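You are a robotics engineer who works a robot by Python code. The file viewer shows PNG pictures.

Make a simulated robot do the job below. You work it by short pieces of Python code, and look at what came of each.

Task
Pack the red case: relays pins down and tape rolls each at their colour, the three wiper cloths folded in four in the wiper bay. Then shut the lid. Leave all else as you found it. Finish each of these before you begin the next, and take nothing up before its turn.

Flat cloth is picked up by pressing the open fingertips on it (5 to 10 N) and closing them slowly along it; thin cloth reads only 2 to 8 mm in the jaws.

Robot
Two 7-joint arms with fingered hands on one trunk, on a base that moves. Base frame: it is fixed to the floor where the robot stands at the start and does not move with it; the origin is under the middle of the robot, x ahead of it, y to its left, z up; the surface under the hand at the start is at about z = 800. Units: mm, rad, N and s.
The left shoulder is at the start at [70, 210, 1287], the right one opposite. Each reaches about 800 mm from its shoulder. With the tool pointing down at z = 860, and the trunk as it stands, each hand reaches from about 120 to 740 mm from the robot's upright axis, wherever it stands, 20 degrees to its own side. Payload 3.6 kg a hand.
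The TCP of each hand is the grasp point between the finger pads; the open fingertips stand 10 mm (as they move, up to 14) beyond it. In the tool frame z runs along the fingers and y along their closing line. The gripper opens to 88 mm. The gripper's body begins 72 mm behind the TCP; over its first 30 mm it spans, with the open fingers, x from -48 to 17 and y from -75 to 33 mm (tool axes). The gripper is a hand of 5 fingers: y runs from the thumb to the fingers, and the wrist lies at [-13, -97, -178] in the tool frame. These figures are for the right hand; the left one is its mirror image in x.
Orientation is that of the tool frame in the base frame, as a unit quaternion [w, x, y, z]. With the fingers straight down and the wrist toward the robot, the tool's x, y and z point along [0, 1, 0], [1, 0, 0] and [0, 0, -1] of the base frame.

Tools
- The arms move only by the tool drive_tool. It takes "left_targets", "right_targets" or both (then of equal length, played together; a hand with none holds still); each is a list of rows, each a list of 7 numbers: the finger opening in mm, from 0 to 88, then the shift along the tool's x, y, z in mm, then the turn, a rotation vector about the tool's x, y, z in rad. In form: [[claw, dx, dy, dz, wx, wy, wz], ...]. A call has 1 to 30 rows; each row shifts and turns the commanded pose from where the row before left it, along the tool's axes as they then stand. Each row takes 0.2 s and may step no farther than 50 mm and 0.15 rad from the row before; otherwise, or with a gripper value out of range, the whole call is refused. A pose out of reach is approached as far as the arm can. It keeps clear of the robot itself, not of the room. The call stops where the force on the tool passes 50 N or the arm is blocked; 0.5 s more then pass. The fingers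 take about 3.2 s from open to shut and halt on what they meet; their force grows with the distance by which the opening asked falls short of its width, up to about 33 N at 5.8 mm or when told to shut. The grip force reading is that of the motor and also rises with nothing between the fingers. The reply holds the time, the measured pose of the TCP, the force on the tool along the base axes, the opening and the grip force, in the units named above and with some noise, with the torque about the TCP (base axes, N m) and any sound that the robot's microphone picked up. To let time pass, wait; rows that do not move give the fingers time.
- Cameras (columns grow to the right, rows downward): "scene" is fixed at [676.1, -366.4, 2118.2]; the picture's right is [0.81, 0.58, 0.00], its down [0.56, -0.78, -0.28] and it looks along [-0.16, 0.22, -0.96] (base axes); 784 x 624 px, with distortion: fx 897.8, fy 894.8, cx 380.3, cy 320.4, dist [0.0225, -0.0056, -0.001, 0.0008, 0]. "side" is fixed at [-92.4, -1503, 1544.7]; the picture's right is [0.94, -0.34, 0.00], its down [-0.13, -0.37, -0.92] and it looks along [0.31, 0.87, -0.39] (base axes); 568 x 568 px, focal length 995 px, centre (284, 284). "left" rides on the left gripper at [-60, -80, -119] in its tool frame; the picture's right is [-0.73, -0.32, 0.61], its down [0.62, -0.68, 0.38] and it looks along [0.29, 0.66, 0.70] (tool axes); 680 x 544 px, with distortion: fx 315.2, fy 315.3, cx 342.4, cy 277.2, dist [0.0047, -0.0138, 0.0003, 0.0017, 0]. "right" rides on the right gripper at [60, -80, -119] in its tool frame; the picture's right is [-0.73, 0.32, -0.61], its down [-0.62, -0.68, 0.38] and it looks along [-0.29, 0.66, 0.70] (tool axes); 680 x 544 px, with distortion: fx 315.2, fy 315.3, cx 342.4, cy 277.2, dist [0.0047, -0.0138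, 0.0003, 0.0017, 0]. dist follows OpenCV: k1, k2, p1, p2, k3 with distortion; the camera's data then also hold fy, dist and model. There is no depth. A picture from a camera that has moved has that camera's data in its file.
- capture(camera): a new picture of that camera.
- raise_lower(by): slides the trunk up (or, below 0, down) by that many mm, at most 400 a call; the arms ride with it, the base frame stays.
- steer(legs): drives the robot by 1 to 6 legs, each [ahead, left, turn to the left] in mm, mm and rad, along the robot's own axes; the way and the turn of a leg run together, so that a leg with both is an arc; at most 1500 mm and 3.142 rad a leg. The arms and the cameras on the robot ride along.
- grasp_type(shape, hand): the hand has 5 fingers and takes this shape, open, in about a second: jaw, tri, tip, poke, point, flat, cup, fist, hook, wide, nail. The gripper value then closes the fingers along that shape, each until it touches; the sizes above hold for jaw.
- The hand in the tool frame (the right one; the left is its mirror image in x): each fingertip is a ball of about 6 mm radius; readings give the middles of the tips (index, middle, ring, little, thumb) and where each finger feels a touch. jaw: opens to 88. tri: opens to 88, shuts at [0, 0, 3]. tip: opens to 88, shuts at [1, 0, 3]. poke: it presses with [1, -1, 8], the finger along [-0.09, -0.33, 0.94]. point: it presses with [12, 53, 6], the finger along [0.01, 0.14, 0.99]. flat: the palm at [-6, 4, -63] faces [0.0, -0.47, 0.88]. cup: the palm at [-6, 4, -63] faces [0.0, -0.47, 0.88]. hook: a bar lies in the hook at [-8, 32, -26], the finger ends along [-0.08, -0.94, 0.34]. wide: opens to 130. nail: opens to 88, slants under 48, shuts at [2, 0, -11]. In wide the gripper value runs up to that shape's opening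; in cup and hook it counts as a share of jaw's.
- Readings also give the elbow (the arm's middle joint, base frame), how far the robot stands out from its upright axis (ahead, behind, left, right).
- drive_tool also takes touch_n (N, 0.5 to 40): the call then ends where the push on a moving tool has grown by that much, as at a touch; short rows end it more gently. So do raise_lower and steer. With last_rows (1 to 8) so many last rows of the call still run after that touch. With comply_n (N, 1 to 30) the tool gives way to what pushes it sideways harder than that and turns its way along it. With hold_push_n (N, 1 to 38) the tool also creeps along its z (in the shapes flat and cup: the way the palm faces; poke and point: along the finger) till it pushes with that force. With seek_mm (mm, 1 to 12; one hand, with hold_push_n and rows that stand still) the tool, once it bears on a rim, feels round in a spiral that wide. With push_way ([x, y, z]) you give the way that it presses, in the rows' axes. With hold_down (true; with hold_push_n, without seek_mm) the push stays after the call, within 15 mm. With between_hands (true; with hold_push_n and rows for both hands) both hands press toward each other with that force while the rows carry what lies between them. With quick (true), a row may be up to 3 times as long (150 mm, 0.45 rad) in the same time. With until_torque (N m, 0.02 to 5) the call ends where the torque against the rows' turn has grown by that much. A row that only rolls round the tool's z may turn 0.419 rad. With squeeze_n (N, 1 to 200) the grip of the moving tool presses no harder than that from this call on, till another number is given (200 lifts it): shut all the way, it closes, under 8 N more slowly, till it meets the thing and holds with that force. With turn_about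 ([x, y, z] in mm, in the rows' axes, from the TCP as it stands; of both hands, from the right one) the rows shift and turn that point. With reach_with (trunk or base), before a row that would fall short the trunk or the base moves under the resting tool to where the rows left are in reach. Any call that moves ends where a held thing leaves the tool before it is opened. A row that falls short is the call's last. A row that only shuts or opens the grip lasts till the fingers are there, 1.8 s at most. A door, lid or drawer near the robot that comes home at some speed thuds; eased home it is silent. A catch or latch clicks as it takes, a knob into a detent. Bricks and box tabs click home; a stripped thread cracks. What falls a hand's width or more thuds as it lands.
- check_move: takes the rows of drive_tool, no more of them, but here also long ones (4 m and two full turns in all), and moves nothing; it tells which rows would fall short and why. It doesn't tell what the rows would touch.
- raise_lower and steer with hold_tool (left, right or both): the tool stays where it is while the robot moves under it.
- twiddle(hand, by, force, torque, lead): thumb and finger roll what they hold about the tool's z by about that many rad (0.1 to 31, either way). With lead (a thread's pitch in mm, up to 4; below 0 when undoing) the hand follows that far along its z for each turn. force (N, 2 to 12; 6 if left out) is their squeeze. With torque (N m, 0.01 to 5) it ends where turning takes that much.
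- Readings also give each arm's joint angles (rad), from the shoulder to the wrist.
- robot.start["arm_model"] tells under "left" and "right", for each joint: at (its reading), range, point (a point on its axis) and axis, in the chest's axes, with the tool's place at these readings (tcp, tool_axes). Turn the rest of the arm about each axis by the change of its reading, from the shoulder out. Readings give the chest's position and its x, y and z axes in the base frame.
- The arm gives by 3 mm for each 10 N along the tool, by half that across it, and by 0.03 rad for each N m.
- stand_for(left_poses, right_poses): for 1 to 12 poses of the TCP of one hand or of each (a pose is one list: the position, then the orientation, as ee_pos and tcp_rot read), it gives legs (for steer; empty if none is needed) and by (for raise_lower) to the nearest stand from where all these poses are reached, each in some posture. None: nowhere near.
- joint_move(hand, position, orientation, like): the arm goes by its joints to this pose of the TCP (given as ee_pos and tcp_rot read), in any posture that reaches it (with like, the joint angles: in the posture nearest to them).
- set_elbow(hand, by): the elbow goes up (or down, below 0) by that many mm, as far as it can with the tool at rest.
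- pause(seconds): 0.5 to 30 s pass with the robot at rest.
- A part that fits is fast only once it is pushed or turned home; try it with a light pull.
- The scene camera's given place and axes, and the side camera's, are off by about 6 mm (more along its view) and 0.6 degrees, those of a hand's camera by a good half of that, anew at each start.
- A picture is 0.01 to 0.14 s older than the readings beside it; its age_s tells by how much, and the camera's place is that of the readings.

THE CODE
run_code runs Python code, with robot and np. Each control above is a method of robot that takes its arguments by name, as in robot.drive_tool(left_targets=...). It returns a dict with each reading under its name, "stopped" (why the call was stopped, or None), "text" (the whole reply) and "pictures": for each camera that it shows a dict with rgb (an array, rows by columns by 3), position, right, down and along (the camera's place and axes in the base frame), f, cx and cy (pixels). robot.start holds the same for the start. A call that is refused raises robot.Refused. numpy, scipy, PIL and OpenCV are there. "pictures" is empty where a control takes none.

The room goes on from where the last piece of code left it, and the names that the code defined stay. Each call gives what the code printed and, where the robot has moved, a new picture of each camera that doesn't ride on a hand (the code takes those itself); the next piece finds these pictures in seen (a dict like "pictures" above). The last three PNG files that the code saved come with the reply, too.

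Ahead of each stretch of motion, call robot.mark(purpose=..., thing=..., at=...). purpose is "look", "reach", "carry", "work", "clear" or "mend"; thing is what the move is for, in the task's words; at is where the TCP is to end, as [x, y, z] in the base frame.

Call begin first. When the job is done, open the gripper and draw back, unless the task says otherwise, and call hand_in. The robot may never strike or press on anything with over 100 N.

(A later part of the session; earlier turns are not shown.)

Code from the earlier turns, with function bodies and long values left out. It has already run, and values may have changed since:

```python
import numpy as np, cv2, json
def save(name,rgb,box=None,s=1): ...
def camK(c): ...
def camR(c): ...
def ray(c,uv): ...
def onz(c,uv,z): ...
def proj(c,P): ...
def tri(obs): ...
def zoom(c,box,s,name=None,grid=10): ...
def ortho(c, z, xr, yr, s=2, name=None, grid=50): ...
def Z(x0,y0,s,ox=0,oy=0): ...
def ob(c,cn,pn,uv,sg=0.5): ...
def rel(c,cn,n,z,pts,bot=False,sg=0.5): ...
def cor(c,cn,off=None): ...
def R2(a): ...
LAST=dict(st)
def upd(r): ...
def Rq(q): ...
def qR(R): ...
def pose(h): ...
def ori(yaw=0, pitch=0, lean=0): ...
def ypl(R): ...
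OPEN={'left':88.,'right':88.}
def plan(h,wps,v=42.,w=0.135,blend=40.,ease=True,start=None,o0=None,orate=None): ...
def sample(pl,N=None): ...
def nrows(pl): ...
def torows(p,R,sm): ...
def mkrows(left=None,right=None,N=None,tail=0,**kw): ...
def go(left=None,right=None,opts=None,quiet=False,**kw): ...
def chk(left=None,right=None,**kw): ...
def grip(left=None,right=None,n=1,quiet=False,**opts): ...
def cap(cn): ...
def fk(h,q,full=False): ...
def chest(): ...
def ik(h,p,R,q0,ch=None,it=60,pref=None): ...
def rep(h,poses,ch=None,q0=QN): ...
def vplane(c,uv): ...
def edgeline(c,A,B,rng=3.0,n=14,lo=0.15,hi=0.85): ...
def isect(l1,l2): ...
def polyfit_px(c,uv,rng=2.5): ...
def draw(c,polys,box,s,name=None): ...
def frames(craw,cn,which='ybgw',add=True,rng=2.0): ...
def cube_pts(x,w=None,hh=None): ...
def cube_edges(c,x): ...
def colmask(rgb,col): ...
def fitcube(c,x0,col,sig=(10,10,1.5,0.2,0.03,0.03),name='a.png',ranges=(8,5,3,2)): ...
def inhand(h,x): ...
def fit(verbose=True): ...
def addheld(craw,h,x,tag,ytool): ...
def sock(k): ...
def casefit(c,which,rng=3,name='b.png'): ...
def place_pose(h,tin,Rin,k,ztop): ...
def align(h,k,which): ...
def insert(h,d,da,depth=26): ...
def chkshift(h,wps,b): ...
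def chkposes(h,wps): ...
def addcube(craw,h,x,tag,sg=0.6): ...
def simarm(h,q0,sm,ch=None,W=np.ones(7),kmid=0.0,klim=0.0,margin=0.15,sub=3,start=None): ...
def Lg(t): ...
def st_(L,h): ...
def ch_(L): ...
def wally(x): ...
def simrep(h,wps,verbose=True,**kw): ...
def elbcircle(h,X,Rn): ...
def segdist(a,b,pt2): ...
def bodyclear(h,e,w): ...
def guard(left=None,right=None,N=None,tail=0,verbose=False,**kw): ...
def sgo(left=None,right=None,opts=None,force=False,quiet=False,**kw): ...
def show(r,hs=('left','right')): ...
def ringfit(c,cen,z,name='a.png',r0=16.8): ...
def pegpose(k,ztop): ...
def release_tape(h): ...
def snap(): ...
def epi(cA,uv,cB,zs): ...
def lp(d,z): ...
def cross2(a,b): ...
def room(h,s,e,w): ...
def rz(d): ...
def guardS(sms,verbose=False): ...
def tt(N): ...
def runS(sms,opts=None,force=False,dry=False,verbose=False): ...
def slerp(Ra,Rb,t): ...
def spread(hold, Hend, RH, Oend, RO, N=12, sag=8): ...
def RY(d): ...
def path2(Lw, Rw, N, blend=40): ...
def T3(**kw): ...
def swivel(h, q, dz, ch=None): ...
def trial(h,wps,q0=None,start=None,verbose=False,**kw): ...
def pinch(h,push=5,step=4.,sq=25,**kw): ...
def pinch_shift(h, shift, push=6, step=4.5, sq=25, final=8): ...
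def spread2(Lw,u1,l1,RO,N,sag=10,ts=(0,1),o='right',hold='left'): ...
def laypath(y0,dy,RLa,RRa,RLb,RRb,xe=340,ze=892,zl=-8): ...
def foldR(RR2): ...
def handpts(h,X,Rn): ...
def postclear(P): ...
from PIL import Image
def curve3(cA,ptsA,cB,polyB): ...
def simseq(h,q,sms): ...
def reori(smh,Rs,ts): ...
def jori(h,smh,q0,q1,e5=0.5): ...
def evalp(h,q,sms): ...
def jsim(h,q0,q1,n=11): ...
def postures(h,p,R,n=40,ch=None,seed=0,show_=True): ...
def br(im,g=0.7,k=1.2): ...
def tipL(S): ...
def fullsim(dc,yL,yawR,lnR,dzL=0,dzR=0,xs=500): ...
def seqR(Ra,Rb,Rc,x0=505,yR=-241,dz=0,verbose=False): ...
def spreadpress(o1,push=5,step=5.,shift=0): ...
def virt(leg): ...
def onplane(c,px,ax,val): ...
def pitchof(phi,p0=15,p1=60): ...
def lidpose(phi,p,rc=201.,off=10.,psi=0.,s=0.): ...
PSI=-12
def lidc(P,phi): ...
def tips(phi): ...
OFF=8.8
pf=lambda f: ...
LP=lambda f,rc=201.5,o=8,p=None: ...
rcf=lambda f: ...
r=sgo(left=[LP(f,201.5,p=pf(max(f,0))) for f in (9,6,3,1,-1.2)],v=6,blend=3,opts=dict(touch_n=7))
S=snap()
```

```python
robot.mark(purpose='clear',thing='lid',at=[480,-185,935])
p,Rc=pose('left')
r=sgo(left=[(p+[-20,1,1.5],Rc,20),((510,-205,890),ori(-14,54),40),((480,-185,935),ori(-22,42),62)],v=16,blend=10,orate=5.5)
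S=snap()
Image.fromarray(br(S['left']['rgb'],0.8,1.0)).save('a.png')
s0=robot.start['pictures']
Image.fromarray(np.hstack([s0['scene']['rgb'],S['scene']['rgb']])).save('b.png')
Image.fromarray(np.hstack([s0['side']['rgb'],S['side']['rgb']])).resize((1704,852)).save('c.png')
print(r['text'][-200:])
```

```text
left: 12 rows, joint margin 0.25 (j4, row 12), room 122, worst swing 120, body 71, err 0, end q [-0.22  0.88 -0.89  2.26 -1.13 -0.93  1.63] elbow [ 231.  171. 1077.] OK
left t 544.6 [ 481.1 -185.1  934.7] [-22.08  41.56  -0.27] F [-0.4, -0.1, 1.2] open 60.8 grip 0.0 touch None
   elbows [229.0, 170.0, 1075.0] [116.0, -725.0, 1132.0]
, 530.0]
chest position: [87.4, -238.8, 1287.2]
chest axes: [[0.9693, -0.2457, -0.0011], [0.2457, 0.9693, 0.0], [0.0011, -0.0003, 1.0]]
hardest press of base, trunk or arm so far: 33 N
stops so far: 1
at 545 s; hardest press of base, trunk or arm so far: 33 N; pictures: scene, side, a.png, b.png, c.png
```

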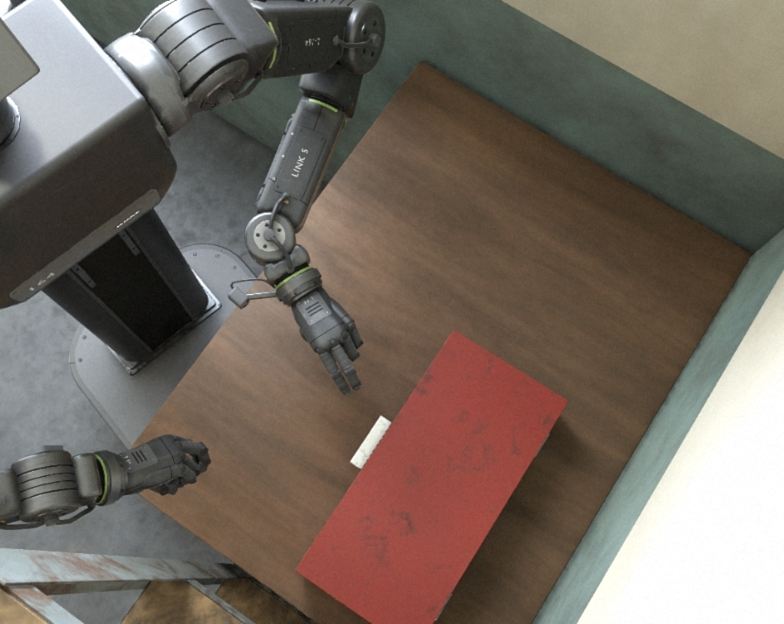

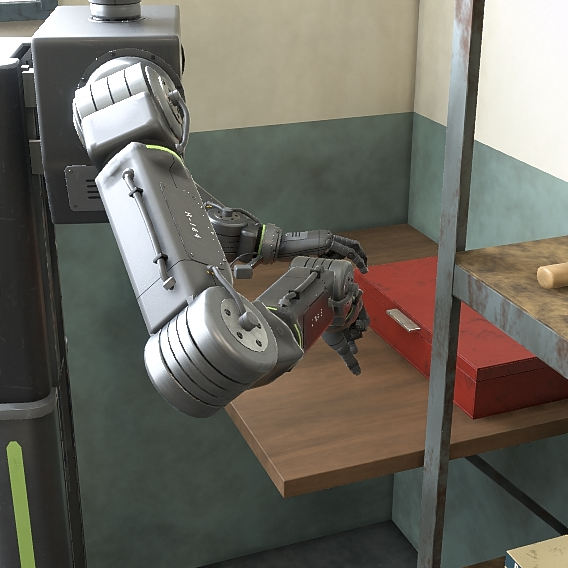

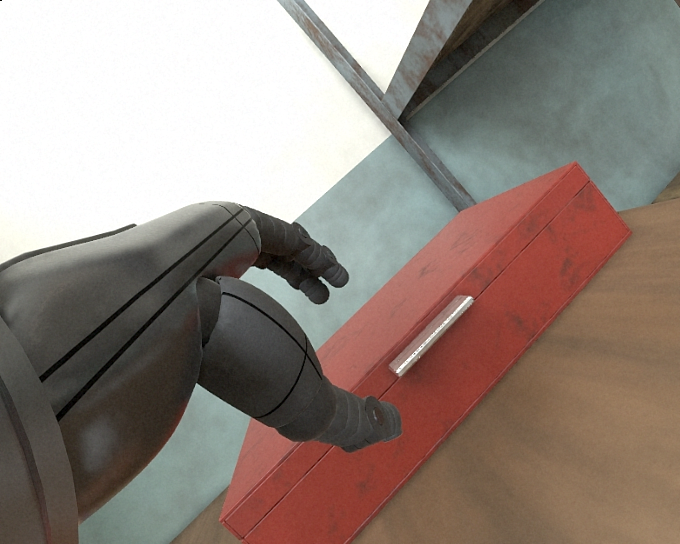

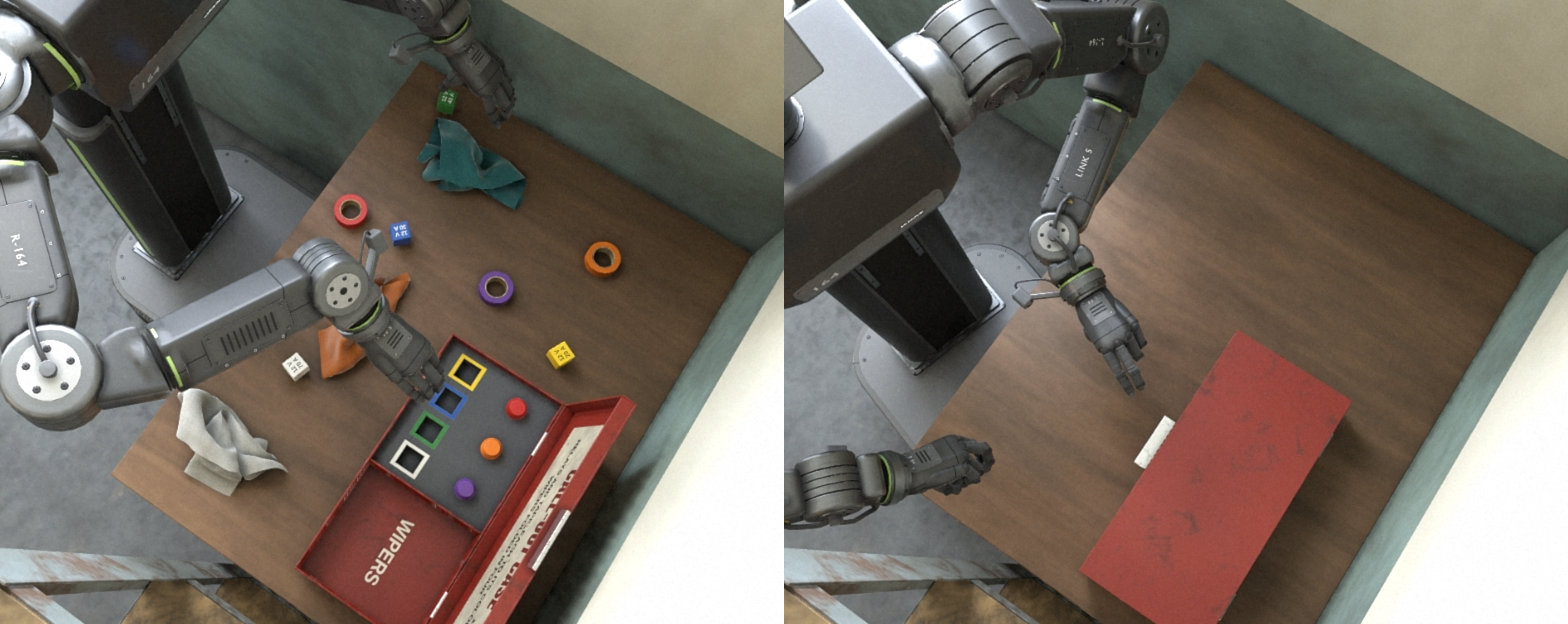

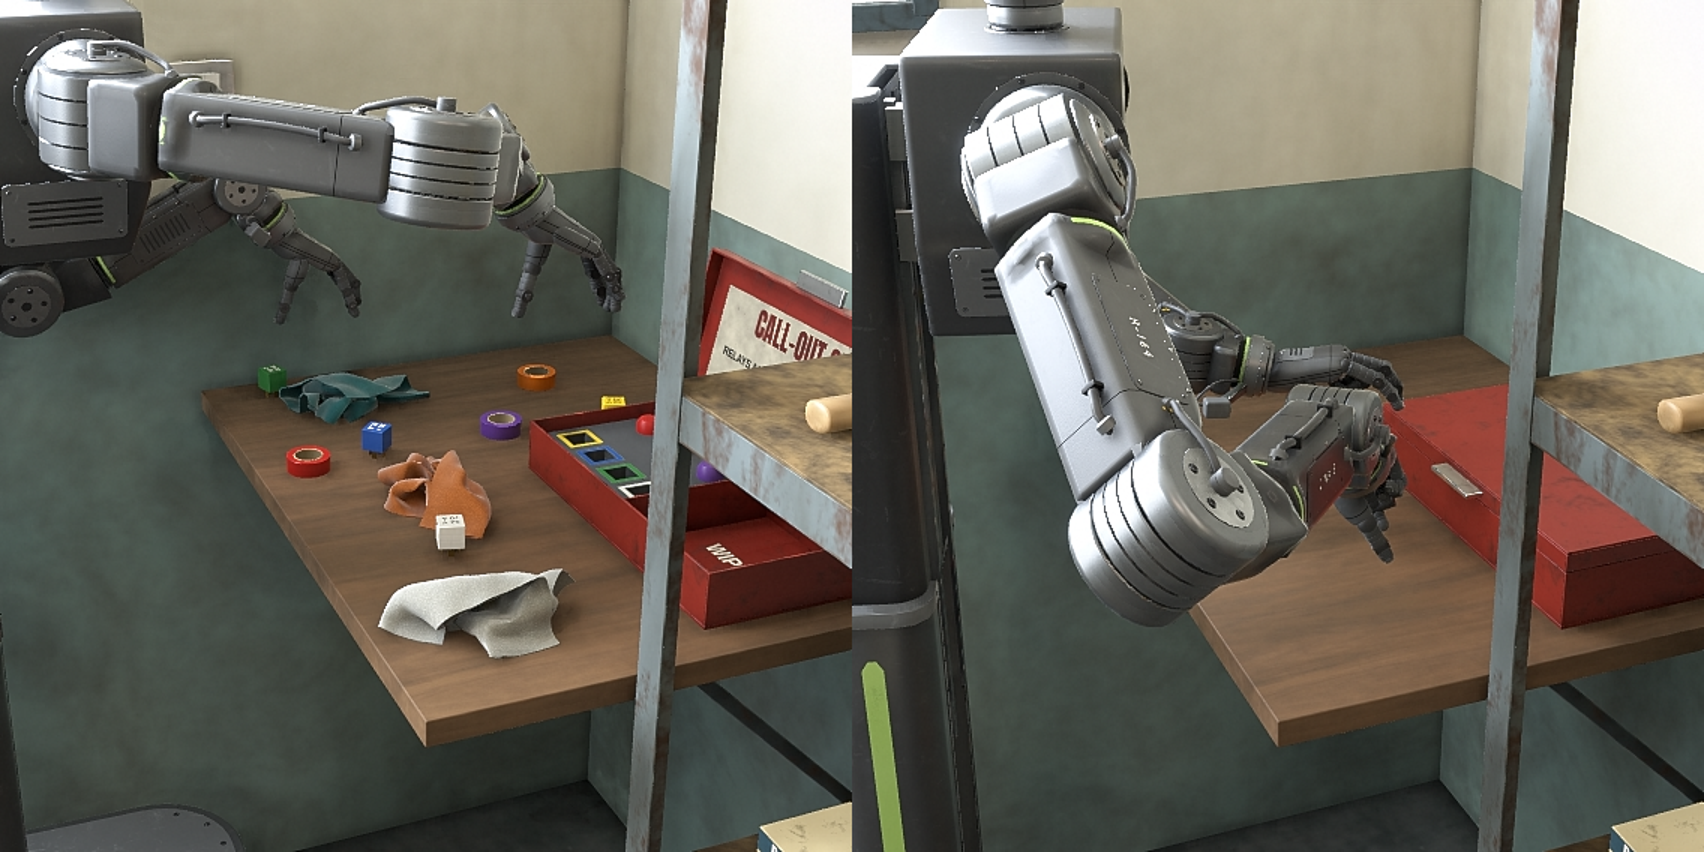

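Request:
hand_in()

```text
Handed in.
```

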